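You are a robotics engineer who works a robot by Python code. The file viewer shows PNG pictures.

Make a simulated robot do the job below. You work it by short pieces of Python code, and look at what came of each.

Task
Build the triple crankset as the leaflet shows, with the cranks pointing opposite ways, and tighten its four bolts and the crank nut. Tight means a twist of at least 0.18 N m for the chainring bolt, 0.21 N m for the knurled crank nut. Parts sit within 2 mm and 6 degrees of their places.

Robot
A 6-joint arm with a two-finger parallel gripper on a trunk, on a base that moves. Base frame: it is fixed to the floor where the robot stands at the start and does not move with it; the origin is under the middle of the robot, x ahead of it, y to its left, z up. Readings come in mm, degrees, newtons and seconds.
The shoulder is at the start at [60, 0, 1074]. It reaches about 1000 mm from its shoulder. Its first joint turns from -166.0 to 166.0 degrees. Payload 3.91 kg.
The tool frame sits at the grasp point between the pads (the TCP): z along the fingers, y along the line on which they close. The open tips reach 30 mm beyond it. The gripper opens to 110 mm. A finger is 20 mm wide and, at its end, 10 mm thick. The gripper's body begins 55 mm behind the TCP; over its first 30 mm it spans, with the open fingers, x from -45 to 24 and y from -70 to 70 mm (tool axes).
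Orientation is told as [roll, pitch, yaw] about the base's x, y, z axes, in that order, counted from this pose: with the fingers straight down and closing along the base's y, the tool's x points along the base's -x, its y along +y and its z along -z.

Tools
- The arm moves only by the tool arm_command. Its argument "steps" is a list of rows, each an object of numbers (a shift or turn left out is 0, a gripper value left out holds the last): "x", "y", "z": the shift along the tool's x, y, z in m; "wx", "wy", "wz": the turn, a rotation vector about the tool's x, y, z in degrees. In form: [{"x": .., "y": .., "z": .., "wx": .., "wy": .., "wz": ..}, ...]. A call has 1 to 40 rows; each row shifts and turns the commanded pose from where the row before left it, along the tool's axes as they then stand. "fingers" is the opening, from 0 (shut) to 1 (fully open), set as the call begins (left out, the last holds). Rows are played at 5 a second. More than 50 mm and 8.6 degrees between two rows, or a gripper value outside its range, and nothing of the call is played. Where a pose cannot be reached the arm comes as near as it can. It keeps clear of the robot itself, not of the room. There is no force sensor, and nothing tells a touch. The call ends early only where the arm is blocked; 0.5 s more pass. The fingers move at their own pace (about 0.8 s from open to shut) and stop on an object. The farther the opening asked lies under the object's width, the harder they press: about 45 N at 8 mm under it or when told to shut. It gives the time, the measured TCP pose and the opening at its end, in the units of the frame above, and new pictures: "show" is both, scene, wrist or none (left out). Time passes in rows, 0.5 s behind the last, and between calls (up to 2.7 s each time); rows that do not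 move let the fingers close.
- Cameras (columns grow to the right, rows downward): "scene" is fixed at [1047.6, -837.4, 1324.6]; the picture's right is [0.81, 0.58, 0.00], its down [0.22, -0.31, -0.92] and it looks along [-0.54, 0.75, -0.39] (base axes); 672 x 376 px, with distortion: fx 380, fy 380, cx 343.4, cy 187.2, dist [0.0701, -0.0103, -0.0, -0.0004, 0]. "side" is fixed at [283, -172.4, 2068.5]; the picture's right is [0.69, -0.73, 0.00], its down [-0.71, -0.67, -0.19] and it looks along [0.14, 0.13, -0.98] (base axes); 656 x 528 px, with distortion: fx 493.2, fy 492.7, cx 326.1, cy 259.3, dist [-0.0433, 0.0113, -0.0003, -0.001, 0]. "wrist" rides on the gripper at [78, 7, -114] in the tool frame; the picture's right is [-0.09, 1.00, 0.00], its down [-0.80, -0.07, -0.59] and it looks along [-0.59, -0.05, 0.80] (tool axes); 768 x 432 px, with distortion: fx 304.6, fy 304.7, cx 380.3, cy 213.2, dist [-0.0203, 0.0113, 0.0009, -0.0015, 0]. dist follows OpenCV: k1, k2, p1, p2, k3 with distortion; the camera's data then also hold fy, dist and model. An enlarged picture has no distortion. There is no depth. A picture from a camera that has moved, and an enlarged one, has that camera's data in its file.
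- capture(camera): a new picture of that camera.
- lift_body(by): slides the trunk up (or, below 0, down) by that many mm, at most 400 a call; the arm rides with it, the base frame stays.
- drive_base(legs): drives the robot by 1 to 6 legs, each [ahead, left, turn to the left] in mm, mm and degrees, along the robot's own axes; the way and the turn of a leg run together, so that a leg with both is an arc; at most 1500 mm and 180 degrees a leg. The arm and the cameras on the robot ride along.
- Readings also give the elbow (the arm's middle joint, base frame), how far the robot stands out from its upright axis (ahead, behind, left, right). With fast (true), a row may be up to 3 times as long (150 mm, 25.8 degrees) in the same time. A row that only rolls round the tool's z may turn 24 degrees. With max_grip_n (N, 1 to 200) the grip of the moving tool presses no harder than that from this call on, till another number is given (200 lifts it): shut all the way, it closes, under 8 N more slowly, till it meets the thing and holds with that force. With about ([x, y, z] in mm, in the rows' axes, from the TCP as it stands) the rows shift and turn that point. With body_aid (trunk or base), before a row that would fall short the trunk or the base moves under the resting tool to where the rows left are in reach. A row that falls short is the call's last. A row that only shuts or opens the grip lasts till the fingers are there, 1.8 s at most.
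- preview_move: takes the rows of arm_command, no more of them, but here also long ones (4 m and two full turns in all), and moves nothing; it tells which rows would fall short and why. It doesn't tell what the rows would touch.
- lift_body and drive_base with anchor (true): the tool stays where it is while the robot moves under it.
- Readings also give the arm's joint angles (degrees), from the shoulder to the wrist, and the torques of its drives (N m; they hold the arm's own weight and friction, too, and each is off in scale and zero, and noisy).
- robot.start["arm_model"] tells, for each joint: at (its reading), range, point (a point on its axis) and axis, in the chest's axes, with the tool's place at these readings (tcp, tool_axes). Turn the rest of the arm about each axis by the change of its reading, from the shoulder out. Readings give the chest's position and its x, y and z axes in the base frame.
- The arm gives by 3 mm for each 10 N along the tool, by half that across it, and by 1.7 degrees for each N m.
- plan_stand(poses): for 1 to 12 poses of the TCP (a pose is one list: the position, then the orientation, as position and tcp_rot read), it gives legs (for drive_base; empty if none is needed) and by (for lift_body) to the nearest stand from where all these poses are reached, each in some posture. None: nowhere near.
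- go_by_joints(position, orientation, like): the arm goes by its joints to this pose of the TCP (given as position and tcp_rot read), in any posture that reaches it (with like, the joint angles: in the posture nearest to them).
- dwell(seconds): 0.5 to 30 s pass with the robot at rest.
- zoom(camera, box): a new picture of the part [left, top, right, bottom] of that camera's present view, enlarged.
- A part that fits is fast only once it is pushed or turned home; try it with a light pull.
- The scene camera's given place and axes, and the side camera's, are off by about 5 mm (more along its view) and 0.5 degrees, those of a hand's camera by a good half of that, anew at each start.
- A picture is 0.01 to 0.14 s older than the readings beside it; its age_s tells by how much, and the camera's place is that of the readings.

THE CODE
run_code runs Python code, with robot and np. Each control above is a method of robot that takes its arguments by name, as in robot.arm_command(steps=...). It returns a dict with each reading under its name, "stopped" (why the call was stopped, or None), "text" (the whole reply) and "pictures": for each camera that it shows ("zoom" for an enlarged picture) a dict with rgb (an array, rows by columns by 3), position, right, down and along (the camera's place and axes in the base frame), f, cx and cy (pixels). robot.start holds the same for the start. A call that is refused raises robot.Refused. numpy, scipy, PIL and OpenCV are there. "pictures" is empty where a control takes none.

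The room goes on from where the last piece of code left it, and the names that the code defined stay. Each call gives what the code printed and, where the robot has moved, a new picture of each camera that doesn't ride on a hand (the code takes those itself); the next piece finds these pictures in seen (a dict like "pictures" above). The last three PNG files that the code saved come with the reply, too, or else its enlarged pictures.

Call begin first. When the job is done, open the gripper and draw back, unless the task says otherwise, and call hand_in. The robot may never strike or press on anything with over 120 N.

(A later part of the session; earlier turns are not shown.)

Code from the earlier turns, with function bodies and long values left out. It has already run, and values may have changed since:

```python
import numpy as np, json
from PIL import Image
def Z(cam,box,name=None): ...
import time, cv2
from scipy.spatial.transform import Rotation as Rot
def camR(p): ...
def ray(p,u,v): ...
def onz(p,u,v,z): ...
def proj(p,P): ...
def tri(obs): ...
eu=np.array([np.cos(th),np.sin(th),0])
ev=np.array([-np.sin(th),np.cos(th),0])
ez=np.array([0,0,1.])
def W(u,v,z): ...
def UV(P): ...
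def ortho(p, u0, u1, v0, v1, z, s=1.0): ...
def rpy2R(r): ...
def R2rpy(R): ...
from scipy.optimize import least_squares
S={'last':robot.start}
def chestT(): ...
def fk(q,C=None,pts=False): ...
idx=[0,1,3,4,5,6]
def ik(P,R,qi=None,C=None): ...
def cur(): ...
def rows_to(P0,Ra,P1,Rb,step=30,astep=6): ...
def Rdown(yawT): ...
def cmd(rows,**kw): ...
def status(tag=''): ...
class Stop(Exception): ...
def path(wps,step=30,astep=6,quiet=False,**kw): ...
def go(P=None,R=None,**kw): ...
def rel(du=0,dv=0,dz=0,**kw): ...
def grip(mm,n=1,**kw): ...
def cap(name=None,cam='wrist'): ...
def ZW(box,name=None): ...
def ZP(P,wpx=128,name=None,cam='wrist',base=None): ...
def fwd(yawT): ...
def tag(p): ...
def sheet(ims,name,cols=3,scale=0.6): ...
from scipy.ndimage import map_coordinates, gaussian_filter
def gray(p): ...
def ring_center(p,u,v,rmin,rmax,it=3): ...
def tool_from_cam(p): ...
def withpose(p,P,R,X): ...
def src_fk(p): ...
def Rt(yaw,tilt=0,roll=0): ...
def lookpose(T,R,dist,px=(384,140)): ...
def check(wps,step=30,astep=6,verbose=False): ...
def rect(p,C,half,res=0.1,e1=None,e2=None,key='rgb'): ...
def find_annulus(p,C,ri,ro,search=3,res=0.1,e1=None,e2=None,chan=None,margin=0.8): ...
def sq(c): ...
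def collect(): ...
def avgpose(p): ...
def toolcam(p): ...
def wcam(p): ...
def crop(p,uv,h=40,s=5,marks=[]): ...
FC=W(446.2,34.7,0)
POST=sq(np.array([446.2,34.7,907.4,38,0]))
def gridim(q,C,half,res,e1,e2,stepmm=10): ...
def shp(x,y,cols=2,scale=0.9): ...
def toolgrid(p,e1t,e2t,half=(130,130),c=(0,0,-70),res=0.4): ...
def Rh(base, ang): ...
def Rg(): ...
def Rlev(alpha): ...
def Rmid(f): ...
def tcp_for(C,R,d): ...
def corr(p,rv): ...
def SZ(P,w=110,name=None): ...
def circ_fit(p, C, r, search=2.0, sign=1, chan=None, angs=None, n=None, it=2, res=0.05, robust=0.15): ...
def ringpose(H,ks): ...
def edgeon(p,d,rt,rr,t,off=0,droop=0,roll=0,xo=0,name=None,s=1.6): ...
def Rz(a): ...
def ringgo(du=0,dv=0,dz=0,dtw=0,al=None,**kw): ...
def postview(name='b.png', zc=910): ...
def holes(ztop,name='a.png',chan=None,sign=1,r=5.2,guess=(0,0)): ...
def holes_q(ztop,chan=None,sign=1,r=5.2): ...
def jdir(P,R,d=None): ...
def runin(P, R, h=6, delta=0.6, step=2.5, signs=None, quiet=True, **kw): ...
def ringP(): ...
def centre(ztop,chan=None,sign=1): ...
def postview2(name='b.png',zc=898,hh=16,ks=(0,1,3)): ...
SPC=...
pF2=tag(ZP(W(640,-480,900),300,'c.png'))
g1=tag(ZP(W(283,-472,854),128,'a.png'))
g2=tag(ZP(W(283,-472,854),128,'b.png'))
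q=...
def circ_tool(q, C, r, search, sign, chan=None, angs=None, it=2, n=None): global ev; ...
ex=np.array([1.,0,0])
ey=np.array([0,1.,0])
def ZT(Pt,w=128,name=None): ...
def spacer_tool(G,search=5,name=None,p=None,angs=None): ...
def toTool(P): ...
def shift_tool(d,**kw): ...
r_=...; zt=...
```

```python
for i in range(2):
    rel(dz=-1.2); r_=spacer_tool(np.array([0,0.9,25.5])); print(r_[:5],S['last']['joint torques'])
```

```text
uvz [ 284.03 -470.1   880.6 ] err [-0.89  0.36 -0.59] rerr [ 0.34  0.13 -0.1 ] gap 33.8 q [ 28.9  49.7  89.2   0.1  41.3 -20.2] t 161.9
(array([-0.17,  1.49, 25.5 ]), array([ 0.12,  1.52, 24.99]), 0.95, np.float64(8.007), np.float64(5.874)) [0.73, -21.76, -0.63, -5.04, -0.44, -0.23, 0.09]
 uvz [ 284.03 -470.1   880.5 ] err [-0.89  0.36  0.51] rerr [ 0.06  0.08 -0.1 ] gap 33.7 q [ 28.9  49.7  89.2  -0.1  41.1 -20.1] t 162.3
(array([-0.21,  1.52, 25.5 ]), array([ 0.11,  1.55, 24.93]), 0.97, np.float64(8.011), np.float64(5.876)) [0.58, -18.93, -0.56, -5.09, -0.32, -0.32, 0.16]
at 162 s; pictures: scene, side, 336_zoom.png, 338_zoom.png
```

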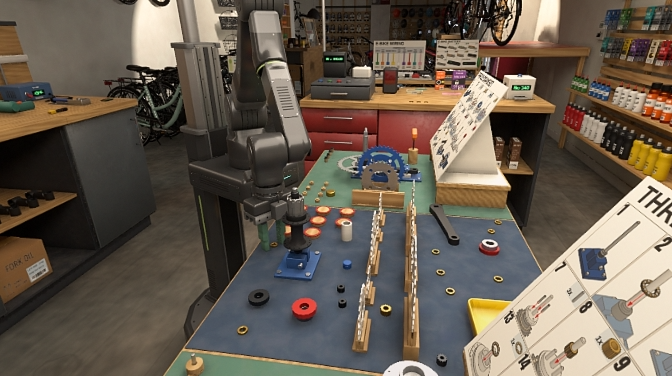

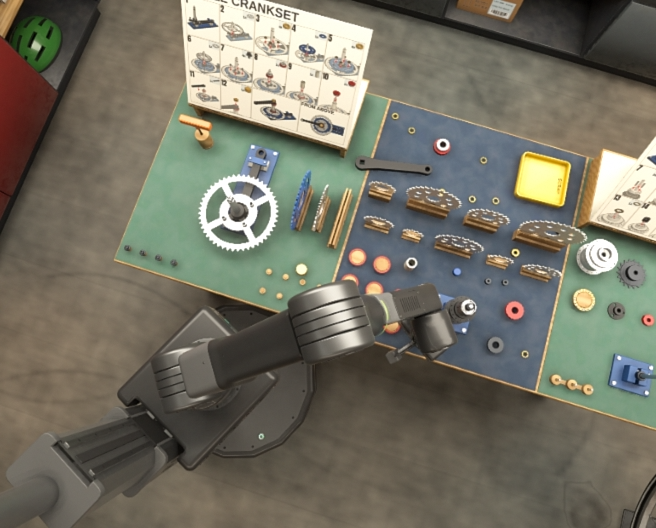

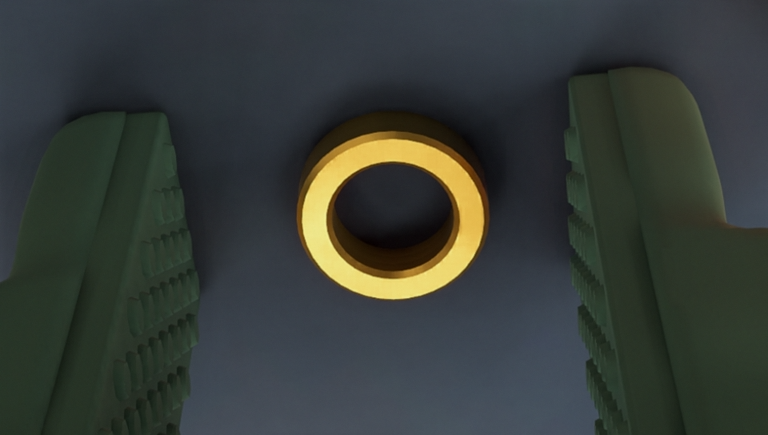

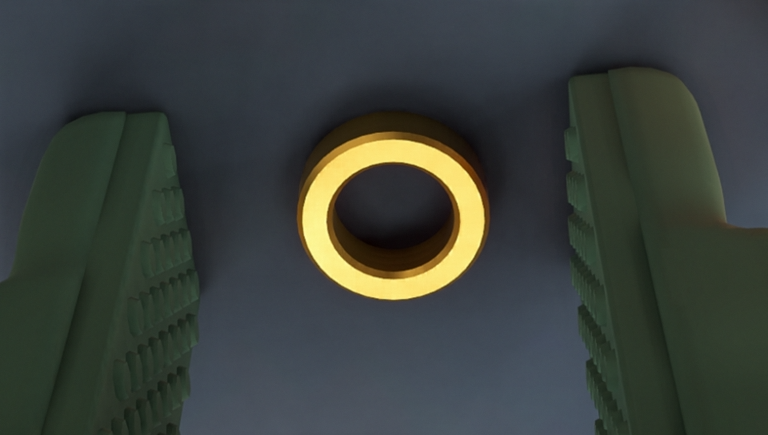

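```python
shift_tool([0,1.3,-2.6]); r_=spacer_tool(np.array([0,0.5,25.5])); print(r_[:5],S['last']['joint torques'])
grip(0,n=5,max_grip_n=25); r_=spacer_tool(np.array([0,0,25.5])); print(r_[:5])
rel(dz=25,step=8); r_=spacer_tool(np.array([0,0,25.5]),name='a.png'); print(r_[:5])
```

```text
uvz [ 284.27 -466.43  880.5 ] err [-1.39  2.96 -2.09] rerr [ 0.2   0.11 -0.1 ] gap 34.0 q [ 28.7  49.5  89.4   0.   41.2 -19.9] t 162.9
(array([ 0.04, -0.77, 25.5 ]), array([-0.18, -0.79, 25.89]), 0.96, np.float64(7.957), np.float64(5.835)) [0.75, -21.7, -0.51, -5.45, -0.35, -0.05, 0.06]
gap 15.7
(array([ 0.82,  0.14, 25.5 ]), array([ 0.54,  0.11, 25.99]), 0.82, np.float64(7.945), np.float64(5.837))
 uvz [ 283.94 -469.61  906.8 ] err [-1.73 -0.22 -0.79] rerr [ 0.25  0.19 -0.3 ] gap 15.7 q [ 28.8  46.8  89.1  -0.1  44.4 -19.6] t 166.2
(array([ 0.82,  0.14, 25.5 ]), array([ 0.57,  0.11, 25.96]), 0.81, np.float64(7.948), np.float64(5.837))
at 166 s; pictures: scene, side, a.png
```

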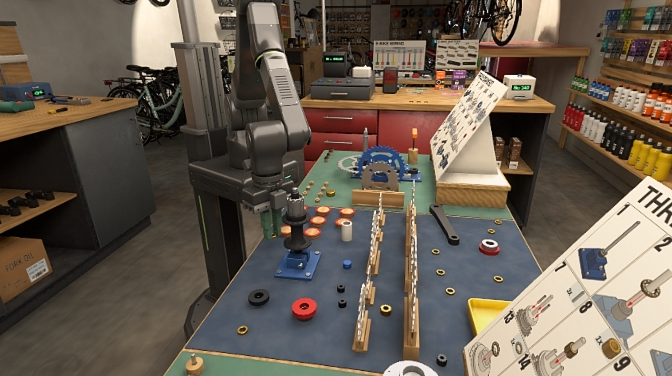

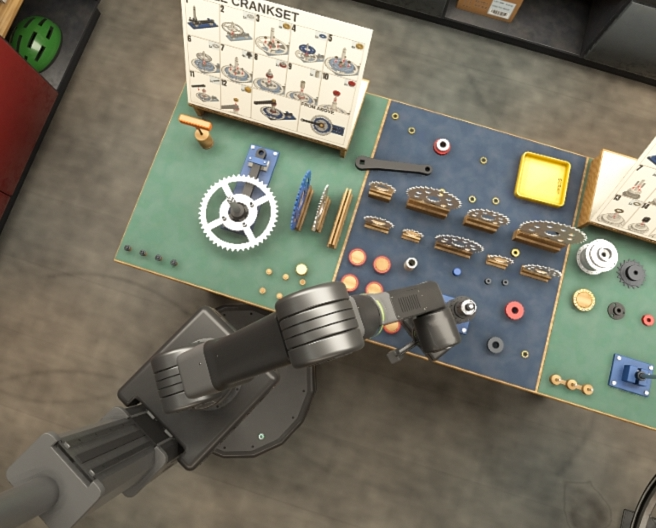

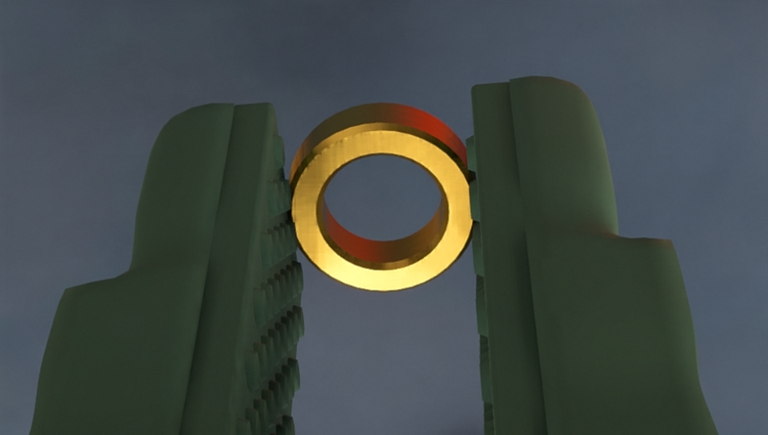

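```python
PHI={0:-135,1:135,2:-45,3:45}
FT={'R':np.eye(3),'t':np.zeros(3)}
def posts_tool(ks,search=4,verbose=False,name=None,ri=3.55,ro=4.65,thr=0.45):
    # returns function mapping fixture points (base coords) into the tool frame, fitted from the post tops seen
    b=tag(cap()); P,R=avgpose(b); P=P+FT['t']; up=R.T@ez; e1=R.T@(-ev); e2=R.T@(-eu); O=[];ims=[]
    for k in ks:
        G=R.T@(POST[k]-P); p=ZT(G); q=toolcam(p); C,sc=find_annulus(q,G,ri,ro,search=search,e1=e1,e2=e2)
        if name: ims.append(rect(q,C,9,0.06,e1,e2))
        if verbose: print('  post',k,round(sc,2),C-G)
        if sc>thr: O.append((k,q,proj(q,C)[0]))
    if name: Image.fromarray(np.hstack(ims)).save(name)
    c0=FC+907.4*ez
    def mp(x,Q): return R.T@(Rot.from_rotvec(ez*x[3]).as_matrix()@(Q-c0)+c0+x[:3]-P)
    def f(x): return np.r_[np.concatenate([(proj(q,mp(x,POST[k]))[0]-uv)/12 for k,q,uv in O]),x[:3]*0.01,x[3]*2]
    s=least_squares(f,np.zeros(4)); 
    if verbose: print('  fit',UV(s.x[:3]),np.degrees(s.x[3]).round(2),'res',np.abs(s.fun[:-4]).max().round(3),len(O))
    S['fit']=(s.x,np.abs(s.fun[:-4]).max(),len(O))
    return (lambda Q: mp(s.x,np.array(Q,float))),up
def offs(k,sp,ks=None,**kw):
    # offset of the post top from the held part's point sp (tool frame), split into level part and height
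    mp,up=posts_tool([j for j in range(4) if j!=k] if ks is None else ks,**kw); d=mp(POST[k])-sp; h=-d@up; lat=d+h*up
    return lat,h
sp=r_[1]+np.array([0,0,4.5])
k=3; R=Rt(PHI[k]-12)
path([(W(285,-470,1090),None),(W(400,-200,1130),Rt(0)),(POST[k]+W(0,0,0)+(1075-907.4)*ez-W(0,-1.3,0),R)],astep=8)
rel(dz=-100,step=15)
print(offs(k,sp,verbose=True,name='b.png')); cap('a.png');
```

```text
uvz [ 474.99   63.4  1075.1 ] err [1.92 0.53 0.1 ] rerr [ 0.03  0.14 -0.4 ] gap 15.7 q [-46.7  23.5  93.2   0.3  63.1 -12.3] t 172.3
 uvz [473.18  61.06 976.7 ] err [ 0.1  -1.81  1.7 ] rerr [ 0.03  0.14 -0.4 ] gap 15.7 q [-46.7  32.7  99.8   0.3  47.4 -12.4] t 174.8
  post 0 0.48 [ 0.37 -0.05 -0.  ]
  post 1 0.52 [ 0.91 -0.5  -0.  ]
  post 2 0.6 [0.6  0.07 0.  ]
  fit [-0.2  -0.43 -1.52] 0.21 res 0.138 3
(array([-0.37, -0.49, -0.  ]), np.float64(39.75987665129588))
at 175 s; pictures: scene, side, b.png, a.png
```

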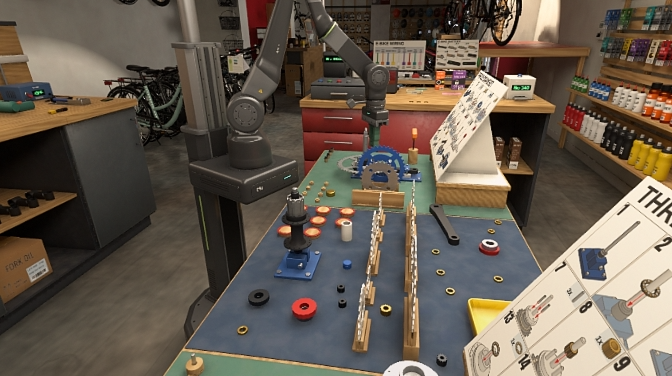

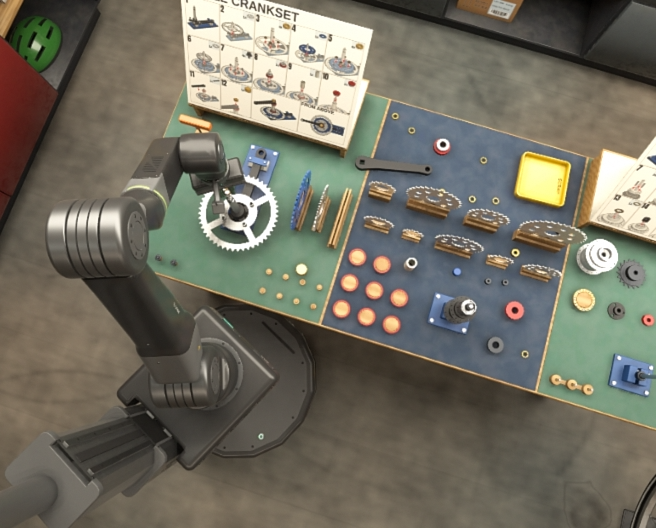

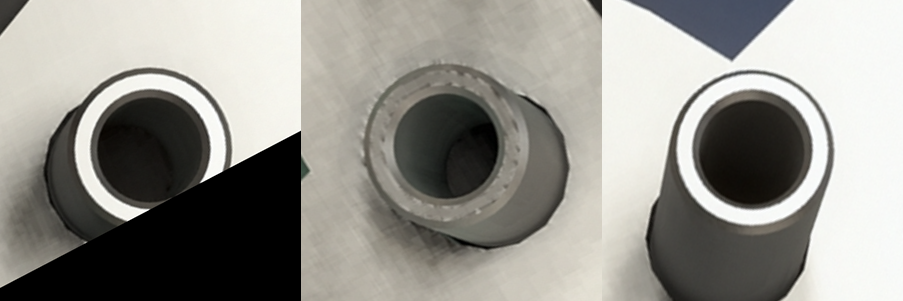

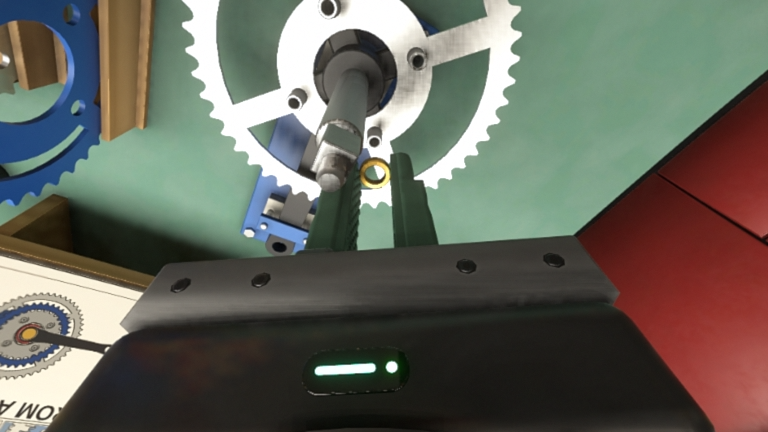

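```python
from scipy.signal import fftconvolve
def find_circles(q,G,circs,e1,e2,up,search=3,res=0.06,sig=1.5,show=False,angmask=None):
    # circs: list of (radius, height over G, weight); polarity-free edge match on the picture rectified at G's level
    d=G-q['position']; par=np.array([d@e1,d@e2])/(-d@up); Hc=-d@up
    rm=max(c[0]+abs(c[1])*np.linalg.norm(par) for c in circs)+0.5; n=int(rm/res); m=int(search/res)
    im=rect(q,G,(n+m)*res,res,e1,e2); f=np.sqrt(im.astype(np.float32)); valid=cv2.erode((im.sum(2)>0).astype(np.uint8),np.ones((15,15)))
    gx=np.stack([gaussian_filter(f[...,c],sig,order=(0,1)) for c in range(3)]); gy=np.stack([gaussian_filter(f[...,c],sig,order=(1,0)) for c in range(3)])
    A,B,Cc=(gx*gx).sum(0),(gx*gy).sum(0),(gy*gy).sum(0); mag=np.sqrt(A+Cc)+0.02; w=valid/mag**1.3
    T=np.zeros((3,2*n+1,2*n+1),np.float32); a=np.arange(-n,n+1)*res; XX,YY=np.meshgrid(a,a)
    for r,h,wt in circs:
        k=Hc/(Hc-h); x=XX-par[0]*h*k; y=YY-par[1]*h*k; rr=np.hypot(x,y)+1e-9; t=wt*np.exp(-0.5*((rr-r*k)/(res*1.0))**2); t/=t.sum()/wt
        if angmask is not None: t=t*angmask(x,y)
        nx,ny=x/rr,y/rr; T[0]+=t*(1.5*nx*nx-0.5); T[1]+=t*3*nx*ny; T[2]+=t*(1.5*ny*ny-0.5)
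    sc=sum(fftconvolve(I*w,t[::-1,::-1],mode='valid') for I,t in zip((A,B,Cc),T))
    j,i=np.unravel_index(sc.argmax(),sc.shape); c=(sc.shape[0]-1)/2
    def sub(v,k): return k if k in(0,len(v)-1) else k+0.5*(v[k-1]-v[k+1])/(v[k-1]-2*v[k]+v[k+1]+1e-12)
    C=G+(sub(sc[j],i)-c)*res*e1+(sub(sc[:,i],j)-c)*res*e2
    far=np.hypot(*np.meshgrid(np.arange(sc.shape[1])-i,np.arange(sc.shape[0])-j))*res>0.9
    conf=float(sc.max()/max(sc[far].max(),1e-6)) if far.any() else 9
    if show:
        hh=rm+2; im=rect(q,C,hh,res,e1,e2).copy(); cc=im.shape[0]//2
        for r,h,wt in circs:
            k=Hc/(Hc-h)
            for t in np.radians(np.arange(0,360,12)): cv2.circle(im,(int(round(cc+(par[0]*h+r*np.cos(t))*k/res)),int(round(cc+(par[1]*h+r*np.sin(t))*k/res))),1,(255,0,0),-1)
        return C,float(sc.max()),conf,im
    return C,float(sc.max()),conf
POSTC=[(3.1,-0.45,1.0),(3.55,0,1.0),(4.55,0,1.0),(5.0,-0.45,0.5)]
def posts_tool(ks,search=3,verbose=False,name=None,circs=None,dz=0):
    b=tag(cap()); P,R=avgpose(b); P=P+FT['t']; up=R.T@ez; e1=R.T@(-ev); e2=R.T@(-eu); O=[];ims=[]
    for k in ks:
        G=R.T@(POST[k]+dz*ez-P); p=ZT(G); q=toolcam(p); C,sc,cf,im=find_circles(q,G,circs or POSTC,e1,e2,up,search=search,show=True)
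        ims.append(im)
        if verbose: print('  post',k,round(sc,2),round(cf,2),C-G)
        if cf>1.2: O.append((k,q,proj(q,C)[0]))
    if name: Image.fromarray(np.hstack(ims)).save(name)
    S['postims']=ims
    c0=FC+907.4*ez
    def mp(x,Q): return R.T@(Rot.from_rotvec(ez*x[3]).as_matrix()@(Q-c0)+c0+x[:3]-P)
    def f(x): return np.r_[np.concatenate([(proj(q,mp(x,POST[k]+dz*ez))[0]-uv)/12 for k,q,uv in O]),x[:3]*0.03,x[3]*12]
    s=least_squares(f,np.zeros(4))
    if verbose: print('  fit',UV(s.x[:3]),np.degrees(s.x[3]).round(2),'res',np.abs(s.fun[:-4]).max().round(3),len(O))
    S['fit']=(s.x,np.abs(s.fun[:-4]).max(),len(O))
    return (lambda Q: mp(s.x,np.array(Q,float))),up
SIDE={0:(1,2),3:(1,2),1:(0,3),2:(0,3)}
print(offs(3,sp,ks=(0,1,2,3),verbose=True,name='b.png'))
lat,h=offs(3,sp,ks=(1,2),verbose=True); print(lat,h)
go(S['P']+S['R']@lat-(h-2.5)*ez,step=10)
lat,h=offs(3,sp,ks=(1,2),verbose=True,name='c.png'); print(lat,h); ZT([0,0,28],128,'a.png');
```

```text
post 0 3.96 2.37 [ 0.3  -0.07 -0.  ]
  post 1 2.15 2.21 [ 0.46 -0.33 -0.  ]
  post 2 5.06 2.55 [0.56 0.05 0.  ]
  post 3 4.61 2.63 [ 0.63 -0.18 -0.  ]
Traceback (most recent call last):
  File "code50", line 45, in <module>
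    print(offs(3,sp,ks=(0,1,2,3),verbose=True,name='b.png'))
          ~~~~^^^^^^^^^^^^^^^^^^^^^^^^^^^^^^^^^^^^^^^^^^^^^
  File "code49", line 21, in offs
    mp,up=posts_tool([j for j in range(4) if j!=k] if ks is None else ks,**kw); d=mp(POST[k])-sp; h=-d@up; lat=d+h*up
          ~~~~~~~~~~^^^^^^^^^^^^^^^^^^^^^^^^^^^^^^^^^^^^^^^^^^^^^^^^^^^^^^^^^^
  File "code50", line 35, in posts_tool
    if name: Image.fromarray(np.hstack(ims)).save(name)
                             ~~~~~~~~~^^^^^
ValueError: all the input array dimensions except for the concatenation axis must match exactly, but along dimension 0, the array at index 0 has size 253 and the array at index 1 has size 255
at 175 s; pictures: 357_zoom.png, 358_zoom.png, 359_zoom.png
```

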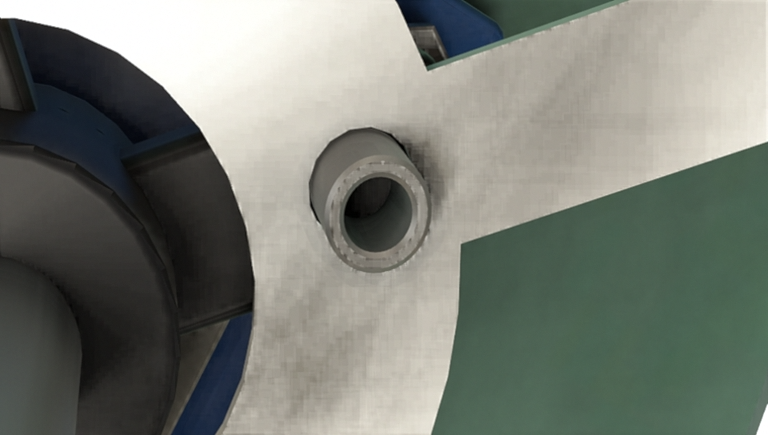

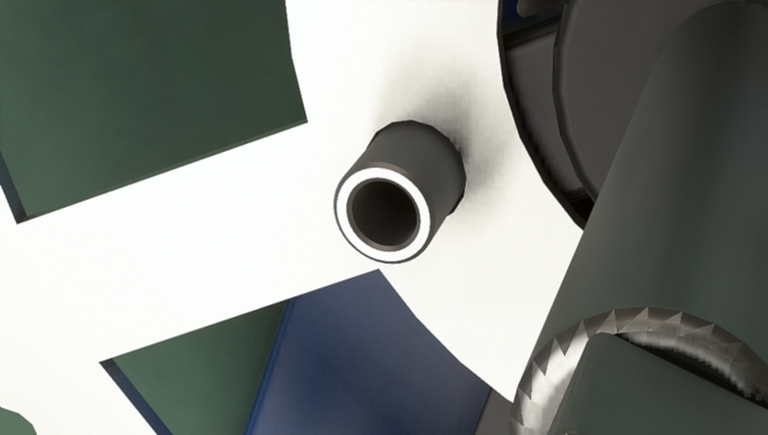

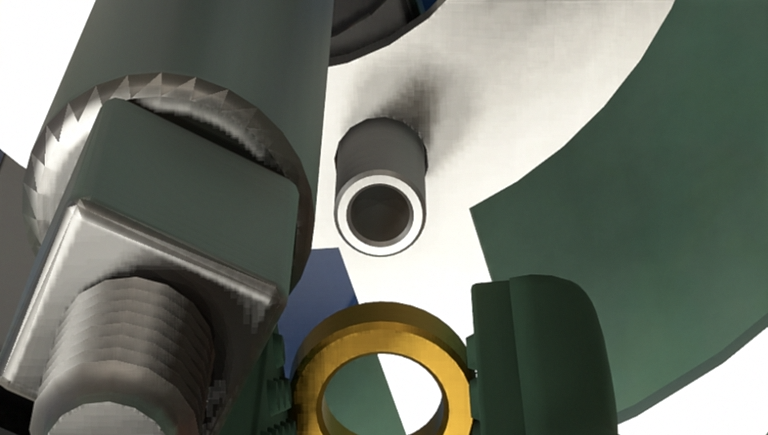

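```python
def hs(ims):
    h=max(i.shape[0] for i in ims); return np.hstack([np.pad(i,((0,h-i.shape[0]),(0,0),(0,0))) for i in ims])
def vs(ims):
    w=max(i.shape[1] for i in ims); return np.vstack([np.pad(i,((0,0),(0,w-i.shape[1]),(0,0))) for i in ims])
def save(im,name): Image.fromarray(np.ascontiguousarray(im)).save(name)
print(offs(3,sp,ks=(0,1,2,3),verbose=True)); i1=hs(S['postims'])
lat,h=offs(3,sp,ks=(1,2),verbose=True); print(lat,h)
go(S['P']+S['R']@lat-(h-2.5)*ez,step=10)
lat,h=offs(3,sp,ks=(1,2),verbose=True); print(lat,h); save(vs([i1,hs(S['postims'])]),'b.png'); ZT([0,0,28],128,'a.png');
```

```text
post 0 3.94 2.37 [ 0.3  -0.07 -0.  ]
  post 1 2.16 2.21 [ 0.46 -0.33 -0.  ]
  post 2 5.0 2.56 [0.56 0.05 0.  ]
  post 3 4.61 2.64 [ 0.63 -0.18 -0.  ]
  fit [-0.12 -0.33 -0.91] -0.01 res 0.029 4
(array([-0.52, -0.59, -0.  ]), np.float64(39.151942301739666))
  post 1 2.17 2.23 [ 0.46 -0.33 -0.  ]
  post 2 5.04 2.56 [0.56 0.05 0.  ]
  fit [-0.13 -0.35 -0.93] -0.01 res 0.002 2
[-0.5 -0.6 -0. ] 39.173679408339645
 uvz [476.35  61.62 940.7 ] err [ 2.53 -1.02  2.37] rerr [ 0.03  0.14 -0.4 ] gap 15.7 q [-46.5  37.2 100.6   0.4  42.  -12.7] t 175.9
  post 1 2.6 2.59 [ 0.17 -0.25 -0.  ]
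  post 2 5.04 2.54 [ 0.21 -0.14 -0.  ]
  fit [ 0.01 -0.26 -0.24] -0.01 res 0.001 2
[1.93 1.23 0.  ] 2.130840779780394
at 176 s; pictures: scene, side, b.png, a.png
```

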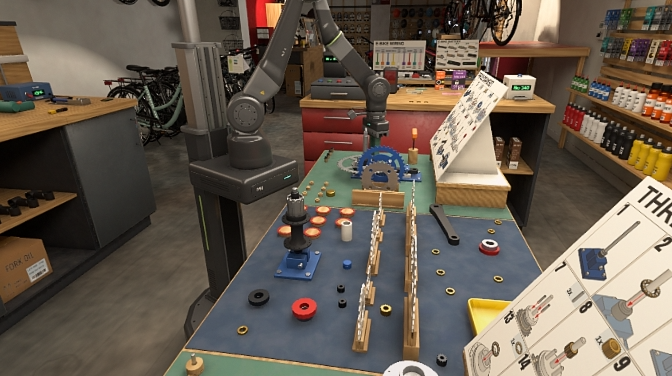

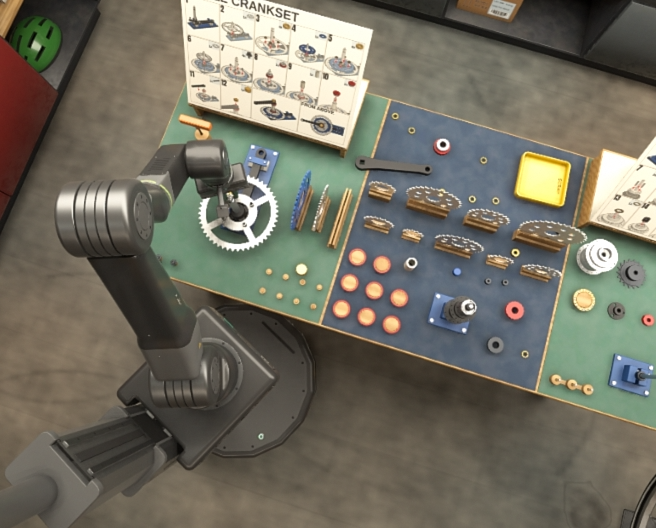

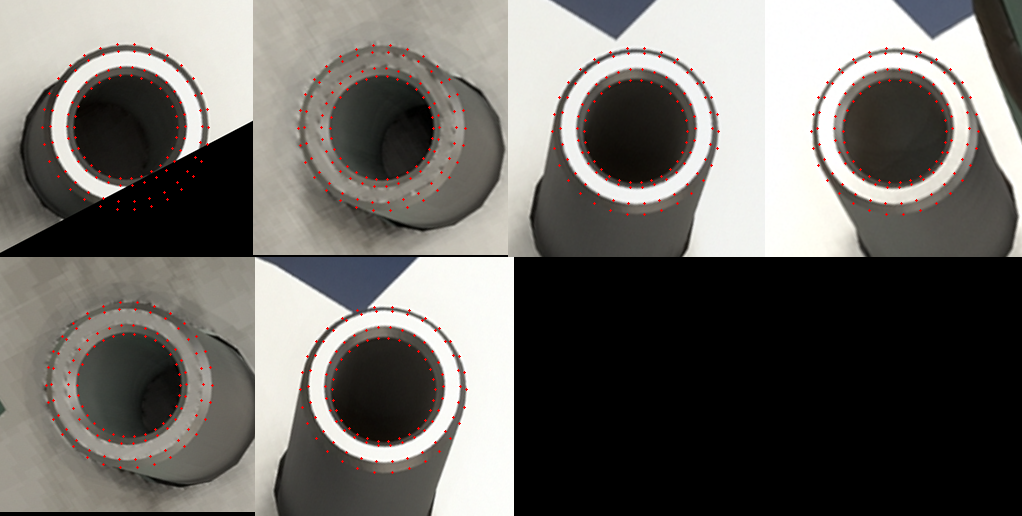

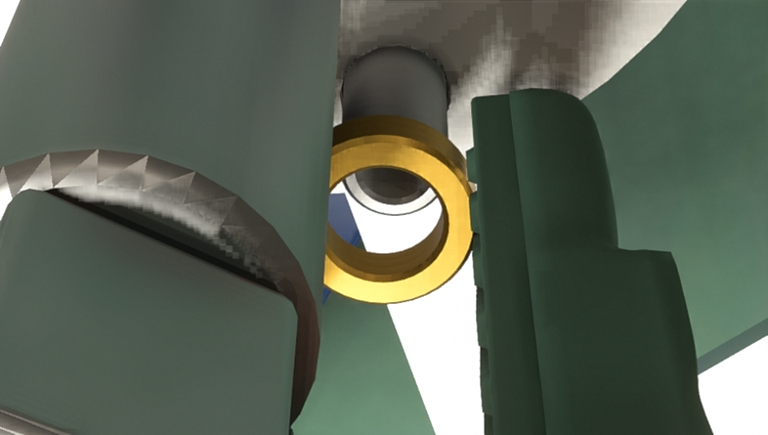

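```python
def meas(k,sp): 
    lat,h=offs(k,sp,ks=SIDE[k]); return lat,h
lat,h=meas(3,sp)
for it in range(8):
    d=lat*0.8+np.array([0,0,1.])*(h-1.5)*0.8
    shift_tool(d,quiet=True); l2,h2=meas(3,sp)
    print('cmd',d,'got',lat-l2+np.array([0,0,h-h2]),'left',l2[:2],round(h2,2),np.array(S['last']['joint angles'])[idx]); lat,h=l2,h2
    if np.linalg.norm(lat)<0.2: break
ZT([0,0,28],128,'a.png');
```

```text
cmd [1.54 0.99 0.51] got [1.2  1.08 0.87] left [0.73 0.15] 1.26 [-46.6  37.2 100.9   0.3  41.7 -12.5]
cmd [ 0.58  0.12 -0.19] got [ 0.66  0.85 -0.49] left [ 0.07 -0.7 ] 1.75 [-46.7  37.1 101.1   0.3  41.6 -12.4]
cmd [ 0.05 -0.56  0.2 ] got [ 0.34 -0.75  0.57] left [-0.27  0.06] 1.18 [-46.6  37.1 101.1   0.3  41.6 -12.6]
cmd [-0.22  0.05 -0.25] got [ 0.   -0.27 -0.26] left [-0.28  0.32] 1.44 [-46.6  37.1 101.1   0.3  41.6 -12.6]
cmd [-0.22  0.26 -0.04] got [ 0.64  0.78 -0.37] left [-0.92 -0.46] 1.82 [-46.7  37.  101.2   0.3  41.6 -12.5]
cmd [-0.74 -0.37  0.26] got [-1.07  0.05  0.63] left [ 0.15 -0.51] 1.19 [-46.7  37.2 101.    0.3  41.6 -12.5]
cmd [ 0.12 -0.41 -0.25] got [-0.77 -0.82 -0.35] left [0.92 0.31] 1.54 [-46.6  37.2 100.9   0.4  41.8 -12.6]
cmd [0.74 0.25 0.03] got [ 0.99 -0.21  0.69] left [-0.07  0.52] 0.85 [-46.5  37.2 101.1   0.3  41.5 -12.6]
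at 180 s; pictures: scene, side, a.png
```

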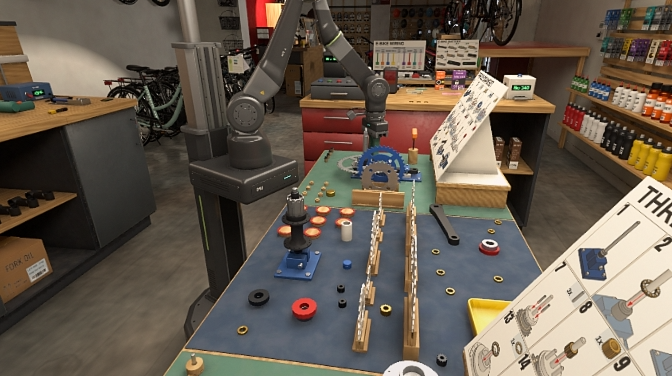

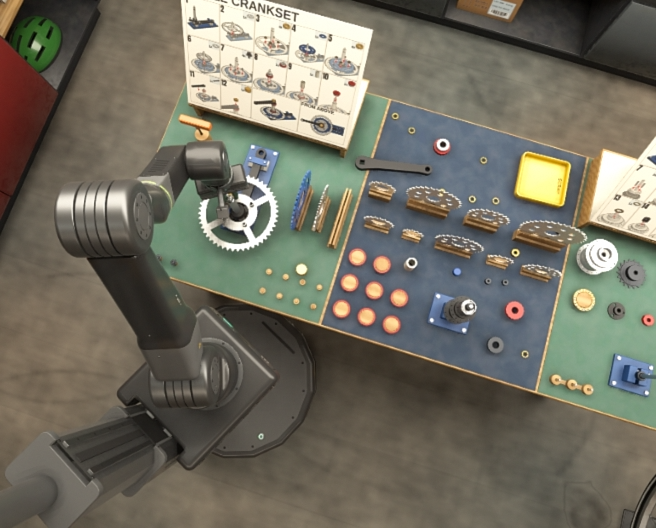

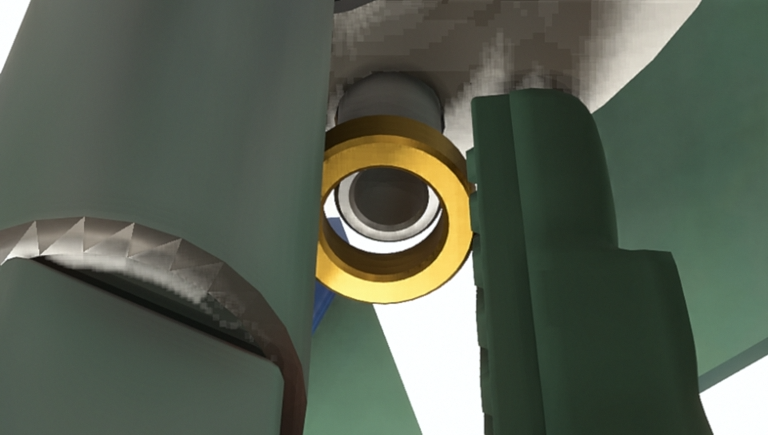

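```python
shift_tool([0,0.25,3.5],step=1.2,quiet=True); lat,h=meas(3,sp); print(lat,h,S['last']['joint torques'])
r_=spacer_tool(np.array([0.5,0,26]),search=2,name='a.png'); print(r_[:5])
```

```text
[ 0.12 -0.    0.  ] -2.3240938057075784 [0.05, -17.56, -0.55, -5.3, -0.47, -0.24, 0.15]
(array([ 0.53,  0.1 , 26.  ]), array([ 0.52,  0.1 , 26.03]), 0.47, np.float64(7.965), np.float64(5.863))
at 181 s; pictures: scene, side, a.png
```

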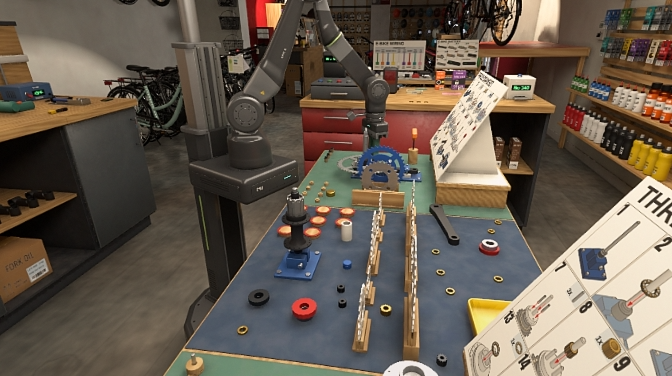

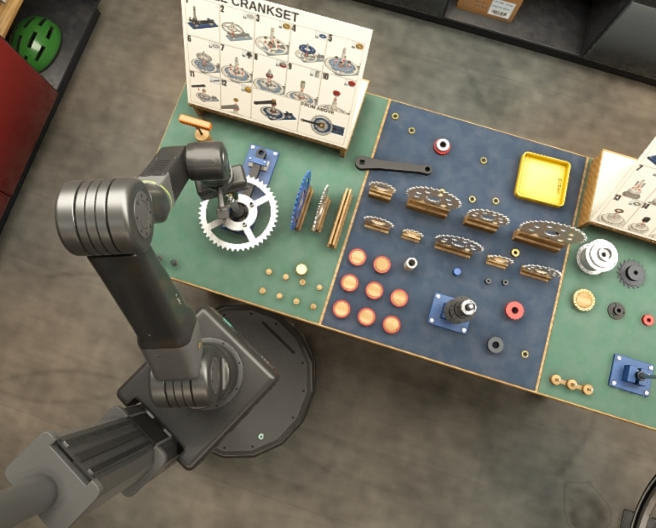

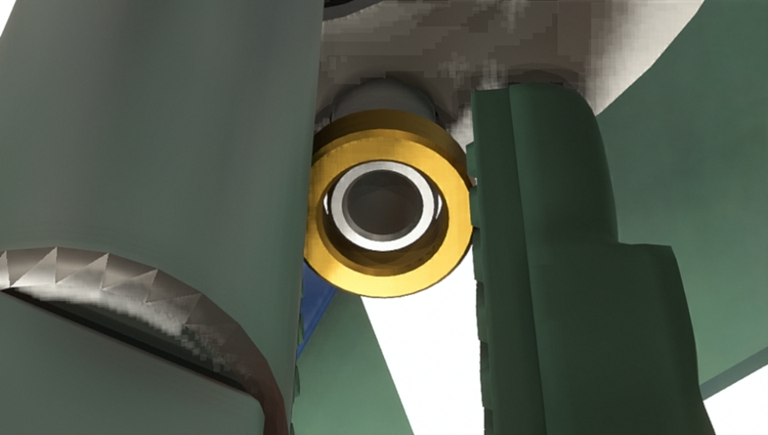

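```python
rel(dz=-(14.2+h),step=2.5); lat,h=meas(3,sp); print(lat,h,S['last']['joint torques'])
grip(24); rel(dz=30,step=10); ZT([0,0,55],128,'a.png'); rel(dz=125,step=20)
```

```text
uvz [472.91  61.2  923.7 ] err [ 0.96 -0.91  1.01] rerr [ 0.08  0.05 -0.4 ] gap 15.7 q [-46.6  39.  101.5   0.4  39.3 -12.6] t 182.0
[-0.41 -0.19  0.  ] -13.712692862633544 [1.17, -16.66, -0.52, -4.94, -0.34, -0.21, 0.07]
gap 23.9
 uvz [472.99  61.6  953.8 ] err [ 1.05 -0.51  1.11] rerr [ 0.03  0.14 -0.4 ] gap 23.9 q [-46.6  35.4 100.6   0.3  43.9 -12.6] t 183.8
 uvz [ 472.32   62.04 1080.5 ] err [ 0.38 -0.07  2.81] rerr [ 0.03  0.14 -0.4 ] gap 23.9 q [-46.6  22.8  93.4   0.2  63.7 -12.4] t 185.7
at 186 s; pictures: scene, side, a.png
```

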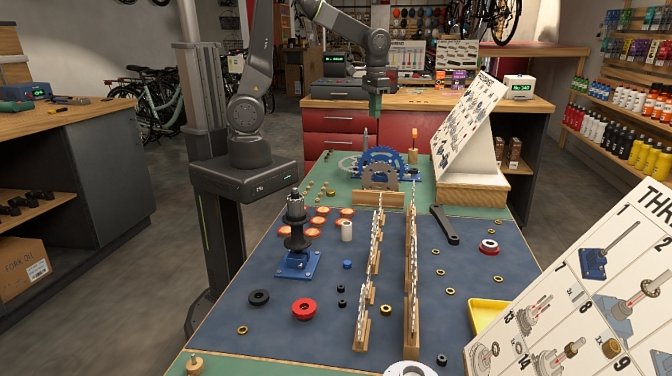

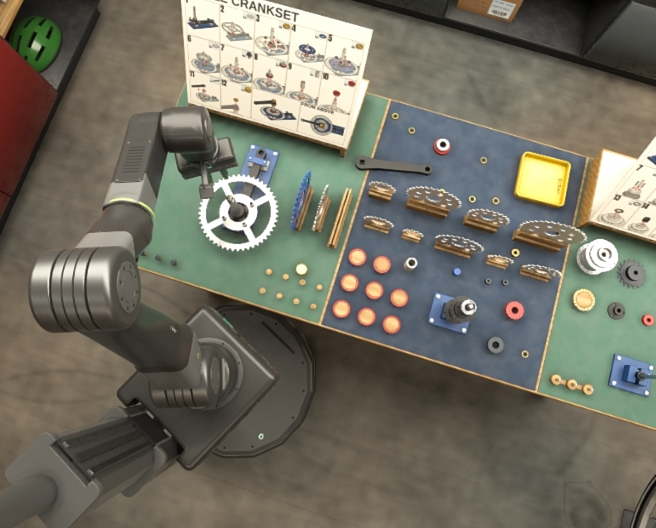

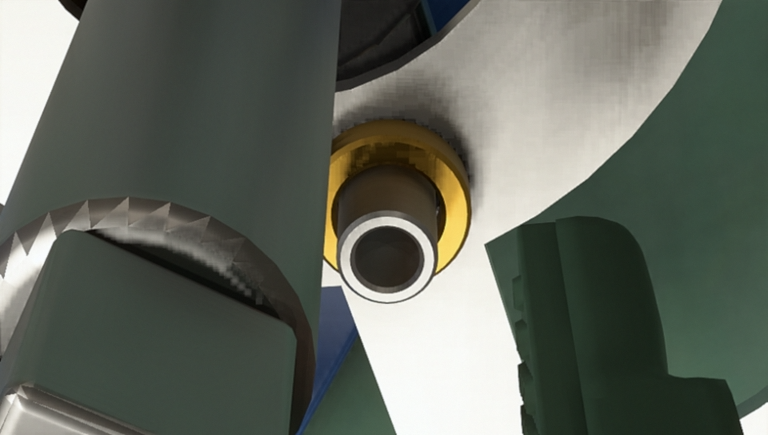

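```python
def resync():
    b=cap(); P,R=avgpose(b); S['P'],S['R']=P,R
def drive(du,dv):
    d=W(du,dv,0); hd=np.radians(S['last']['robot x, y, heading'][2]); a=d[0]*np.cos(hd)+d[1]*np.sin(hd); l=-d[0]*np.sin(hd)+d[1]*np.cos(hd)
    r=robot.drive_base(legs=[[float(a),float(l),0.]]); S['last']=r; print(r['stopped']); xy=r['robot x, y, heading']; print('base uv',UV([xy[0],xy[1],0]),xy[2]); resync(); status(); return r
go(W(420,30,1170),Rt(0))
r=drive(-3,-310); print(r['text'])
```

```text
uvz [ 420.03   27.59 1171.6 ] err [ 0.03 -2.41  1.6 ] rerr [ 0.2 -0.  -0.4] gap 23.9 q [-44.6   9.8  93.1   0.1  76.9  18.8] t 187.3
None
base uv [  -3.12 -310.75    0.  ] 0.7
 uvz [ 415.65 -274.63 1171.4 ] err [-0.66  0.    0.51] rerr [-0.01  0.02  0.04] gap 23.9 q [-44.6   9.8  93.1   0.1  77.   18.7] t 189.4
clock: 189.4
position: [494.2, -62.9, 1171.4]
tcp_rot: [0.1, 0.0, 26.4]
finger_gap: 23.9
joint angles: [-44.6, 9.8, 0.0, 93.1, 0.1, 77.0, 18.7]
joint torques: [0.28, -9.5, -0.67, -8.99, -0.79, -0.1, 0.16]
elbow: [210.6, -261.0, 1503.5]
trunk travel left (down, up): [-489.0, 51.0]
robot x, y, heading: [134.4, -280.2, 0.7]
stands out: [415.0, 280.0, 309.0, 280.0]
chest position: [133.7, -275.4, 1074.3]
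chest axes: [[1.0, 0.0091, 0.0001], [-0.0091, 1.0, -0.0011], [-0.0001, 0.0011, 1.0]]
at 189 s; pictures: scene, side
```

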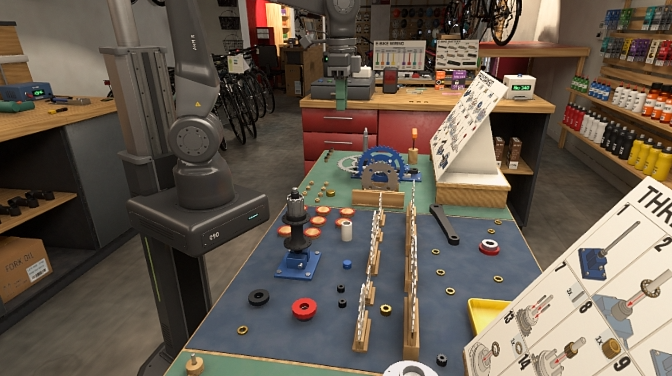

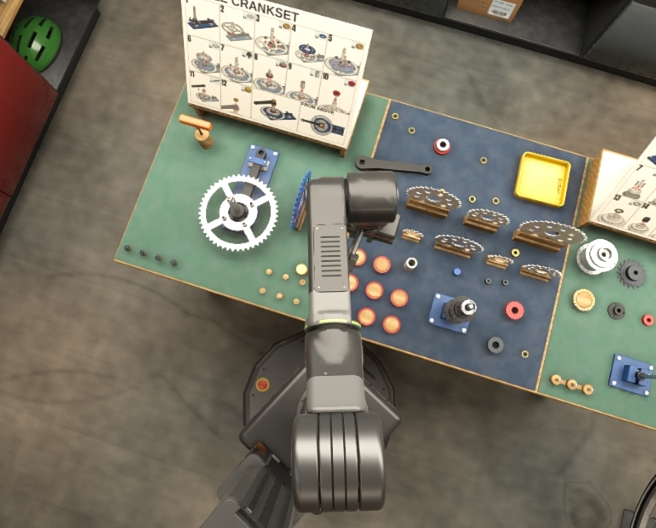

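```python
def pick_spacer(name,yaw,pre=[],zh=960,post=None):
    u,v=SPC[name]; R=Rt(yaw); grip(34,max_grip_n=25)
    path(pre+[(W(u,v,zh),R)],astep=8,quiet=True)
    r_=spacer_tool(toTool(W(u,v,854.8)),search=12); print('far',r_[1],r_[2:5]); assert r_[2]>0.6
    C=r_[0]
    shift_tool([C[0],C[1],C[2]-45],step=15,quiet=True)
    r_=spacer_tool(np.array([0,0,45.]),search=6); print('mid',r_[1],r_[2:5]); assert r_[2]>0.6
    C=r_[1]; shift_tool([C[0],C[1],C[2]-28.5],step=8,quiet=True); zt=28.5
    for i in range(6):
        r_=spacer_tool(np.array([0,0,zt]),search=4); C=r_[1]; print('near',C,r_[2]); assert r_[2]>0.6
        if abs(C[0])<1.2 and abs(C[1])<1.5 and 25.15<C[2]<26.15: break
        shift_tool([C[0]*0.8,C[1]*0.8,(C[2]-25.6)*0.9 if C[2]>25.15 else -1.0],step=3,quiet=True); zt=25.7
    grip(0,n=5)
    rel(dz=20,step=8,quiet=True); r_=spacer_tool(np.array([0,0,25.7]),search=3); print('held',r_[1],r_[2:5],S['last']['finger_gap'])
    S['held']=r_[5]['rgb']; assert 14.5<S['last']['finger_gap']<17.5
    S['sp']=r_[1]+np.array([0,0,4.5]); return S['sp']
def place_spacer(k,depth,pre=[],yawoff=-12):
    sp=S['sp']; R=Rt(PHI[k]+yawoff); T=POST[k].copy(); T[2]=1075
    path(pre+[(T,R)],astep=8,quiet=True)
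    rel(dz=-100,step=20,quiet=True)
    r_=spacer_tool(sp-np.array([0,0,4.5]),search=2); print('held',r_[1],r_[2]); 
    lat,h=offs(k,sp,ks=SIDE[k],search=6); print('hover',lat,h,S['fit']); assert S['fit'][2]==2 and S['fit'][1]<0.3
    go(S['P']+S['R']@lat-(h-3)*ez,step=12,quiet=True)
    for it in range(7):
        lat,h=meas(k,sp); print(' align',lat[:2],round(h,2)); assert S['fit'][2]==2
        if np.linalg.norm(lat)<0.45 and h<2.2: break
        shift_tool(lat*0.7+np.array([0,0,(h-1.3)*0.8]),quiet=True)
    shift_tool([lat[0]*0.5,lat[1]*0.5,h+2.5],step=1.3,quiet=True)
    for it in range(5):
        lat,h=meas(k,sp); print(' in',lat[:2],round(h,2),S['last']['joint torques'][1])
        if h<-1.4: break
        shift_tool(lat*0.8+np.array([0,0,0.3]),quiet=True)
    r_=spacer_tool(sp-np.array([0,0,4.5]),search=2); a=r_[5]['rgb']; print('held',r_[1],r_[2])
    if not(h<-1.4 and np.linalg.norm(lat)<0.7 and np.linalg.norm(r_[1]+[0,0,4.5]-sp)<0.8): save(a,'a.png'); raise Stop('not on the post')
    rel(dz=-(depth-0.6+h),step=2.5,quiet=True); lat,h=meas(k,sp); print(' down',lat[:2],round(h,2),S['last']['joint torques'][1])
    grip(24); rel(dz=30,step=10,quiet=True); b=ZT([0,0,55],128)['rgb']; rel(dz=1080-S['P'][2],step=25)
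    sheet([S['held'],a,b],'a.png',3,0.55)
check([(W(330,-600,1130),Rt(-45)),(W(322,-745,1100),None),(W(322,-745,880),None)])
pick_spacer('H',-45,pre=[(W(330,-600,1130),Rt(-45)),(W(322,-745,1100),None)]); save(S['held'],'a.png')
```

```text
ok  [ 330. -600. 1130.] q [ 8. 14. 95.  0. 70. 11.] maxstep 10 wrist [ 330. -600. 1335.] elb [ 100. -366. 1504.]
ok  [ 322. -745. 1100.] q [23. 29. 81.  0. 70. -4.] maxstep 6 wrist [ 322. -745. 1305.] elb [ 161. -459. 1474.]
ok  [ 322. -745.  880.] q [23. 49. 90.  0. 40. -4.] maxstep 8 wrist [ 322. -745. 1085.] elb [ 244. -556. 1392.]
gap 33.8
far [  3.76   1.42 104.93] (0.97, np.float64(8.023), np.float64(5.868))
mid [ 0.68  2.12 43.46] (0.95, np.float64(8.064), np.float64(5.901))
near [ 0.45 -0.97 28.33] 0.97
near [ 0.22  0.12 26.32] 0.96
near [ 0.31 -0.01 25.53] 0.97
gap 16.1
held [ 0.41  0.12 25.22] (0.93, np.float64(8.007), np.float64(5.871)) 16.1
at 202 s; pictures: scene, side, a.png
```

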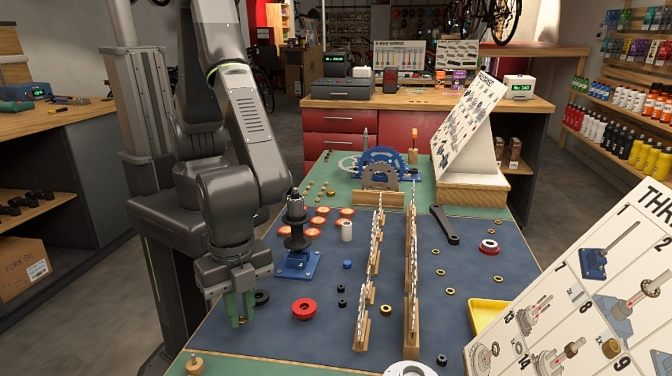

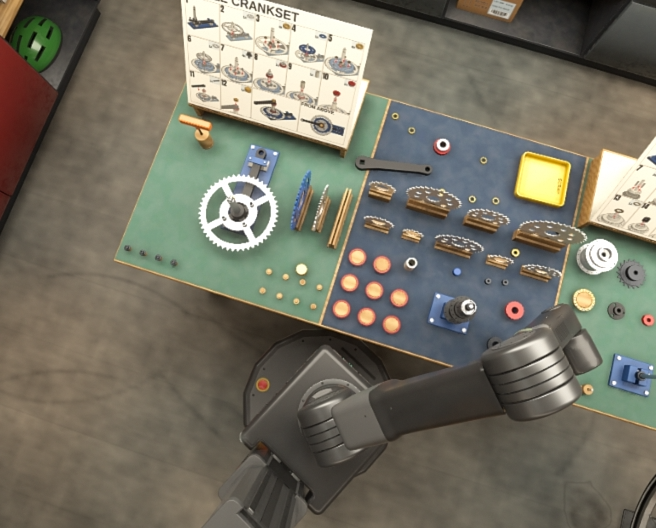

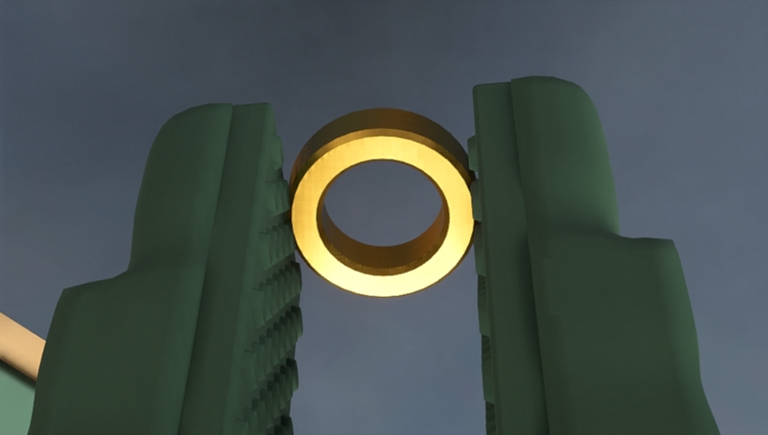

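```python
def at(k,z): T=POST[k].copy(); T[2]=z; return T
check([(W(322,-745,1110),None),(W(400,-400,1130),Rt(20)),(W(420,-100,1110),Rt(90)),(at(1,1075),Rt(123)),(at(1,922),None),(at(1,1075),None),(at(0,1075),Rt(213)),(at(0,922),None)])
place_spacer(1,15.0,pre=[(W(322,-745,1110),None),(W(400,-400,1130),Rt(20)),(W(420,-100,1110),Rt(90))])
```

```text
ok  [ 322. -745. 1110.] q [23. 28. 80. -0. 72. -4.] maxstep 8 wrist [ 322. -745. 1315.] elb [ 157. -457. 1476.]
ok  [ 400. -400. 1130.] q [-26.  10. 100.  -0.  70. -20.] maxstep 8 wrist [ 400. -400. 1335.] elb [  79. -338. 1506.]
ok  [ 420. -100. 1110.] q [-67.  22.  89.  -0.  69. -49.] maxstep 6 wrist [ 420. -100. 1315.] elb [ 139. -262. 1491.]
ok  [ 419.33   61.57 1075.  ] q [-80.  37.  73.  -0.  70. -69.] maxstep 6 wrist [ 419.   62. 1280.] elb [ 179. -162. 1449.]
ok  [419.33  61.57 922.  ] q [-80.  49.  81.  -0.  51. -69.] maxstep 7 wrist [ 419.   62. 1127.] elb [ 223. -101. 1394.]
ok  [ 419.33   61.57 1075.  ] q [-80.  37.  73.  -0.  70. -69.] maxstep 7 wrist [ 419.   62. 1280.] elb [ 179. -162. 1449.]
ok  [ 419.33    7.83 1075.  ] q [ -76.   32.   81.   -0.   67. -162.] maxstep 9 wrist [ 419.    8. 1280.] elb [ 171. -193. 1465.]
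ok  [419.33   7.83 922.  ] q [ -76.   46.   88.   -0.   47. -162.] maxstep 7 wrist [ 419.    8. 1127.] elb [ 225. -127. 1411.]
held [ 1.7   0.24 23.87] 0.14
hover [-1.37 -0.61  0.  ] 40.046585559795055 (array([ 0.41,  0.33, -0.88, -0.  ]), np.float64(0.00255446321766802), 2)
 align [0.22 0.8 ] 2.06
 align [0.15 0.21] 1.78
 in [0.  0.3] -2.4 -22.2
held [ 0.91 -0.09 25.13] 0.24
 down [-0.03  0.35] -13.88 -20.41
gap 23.5
 uvz [ 420.53   61.44 1082.7 ] err [ 1.87 -1.05  2.7 ] rerr [-0.14  0.03 -0.1 ] gap 24.1 q [-79.5  35.7  73.2   0.   71.1 -69.1] t 219.2
at 219 s; pictures: scene, side, a.png
```

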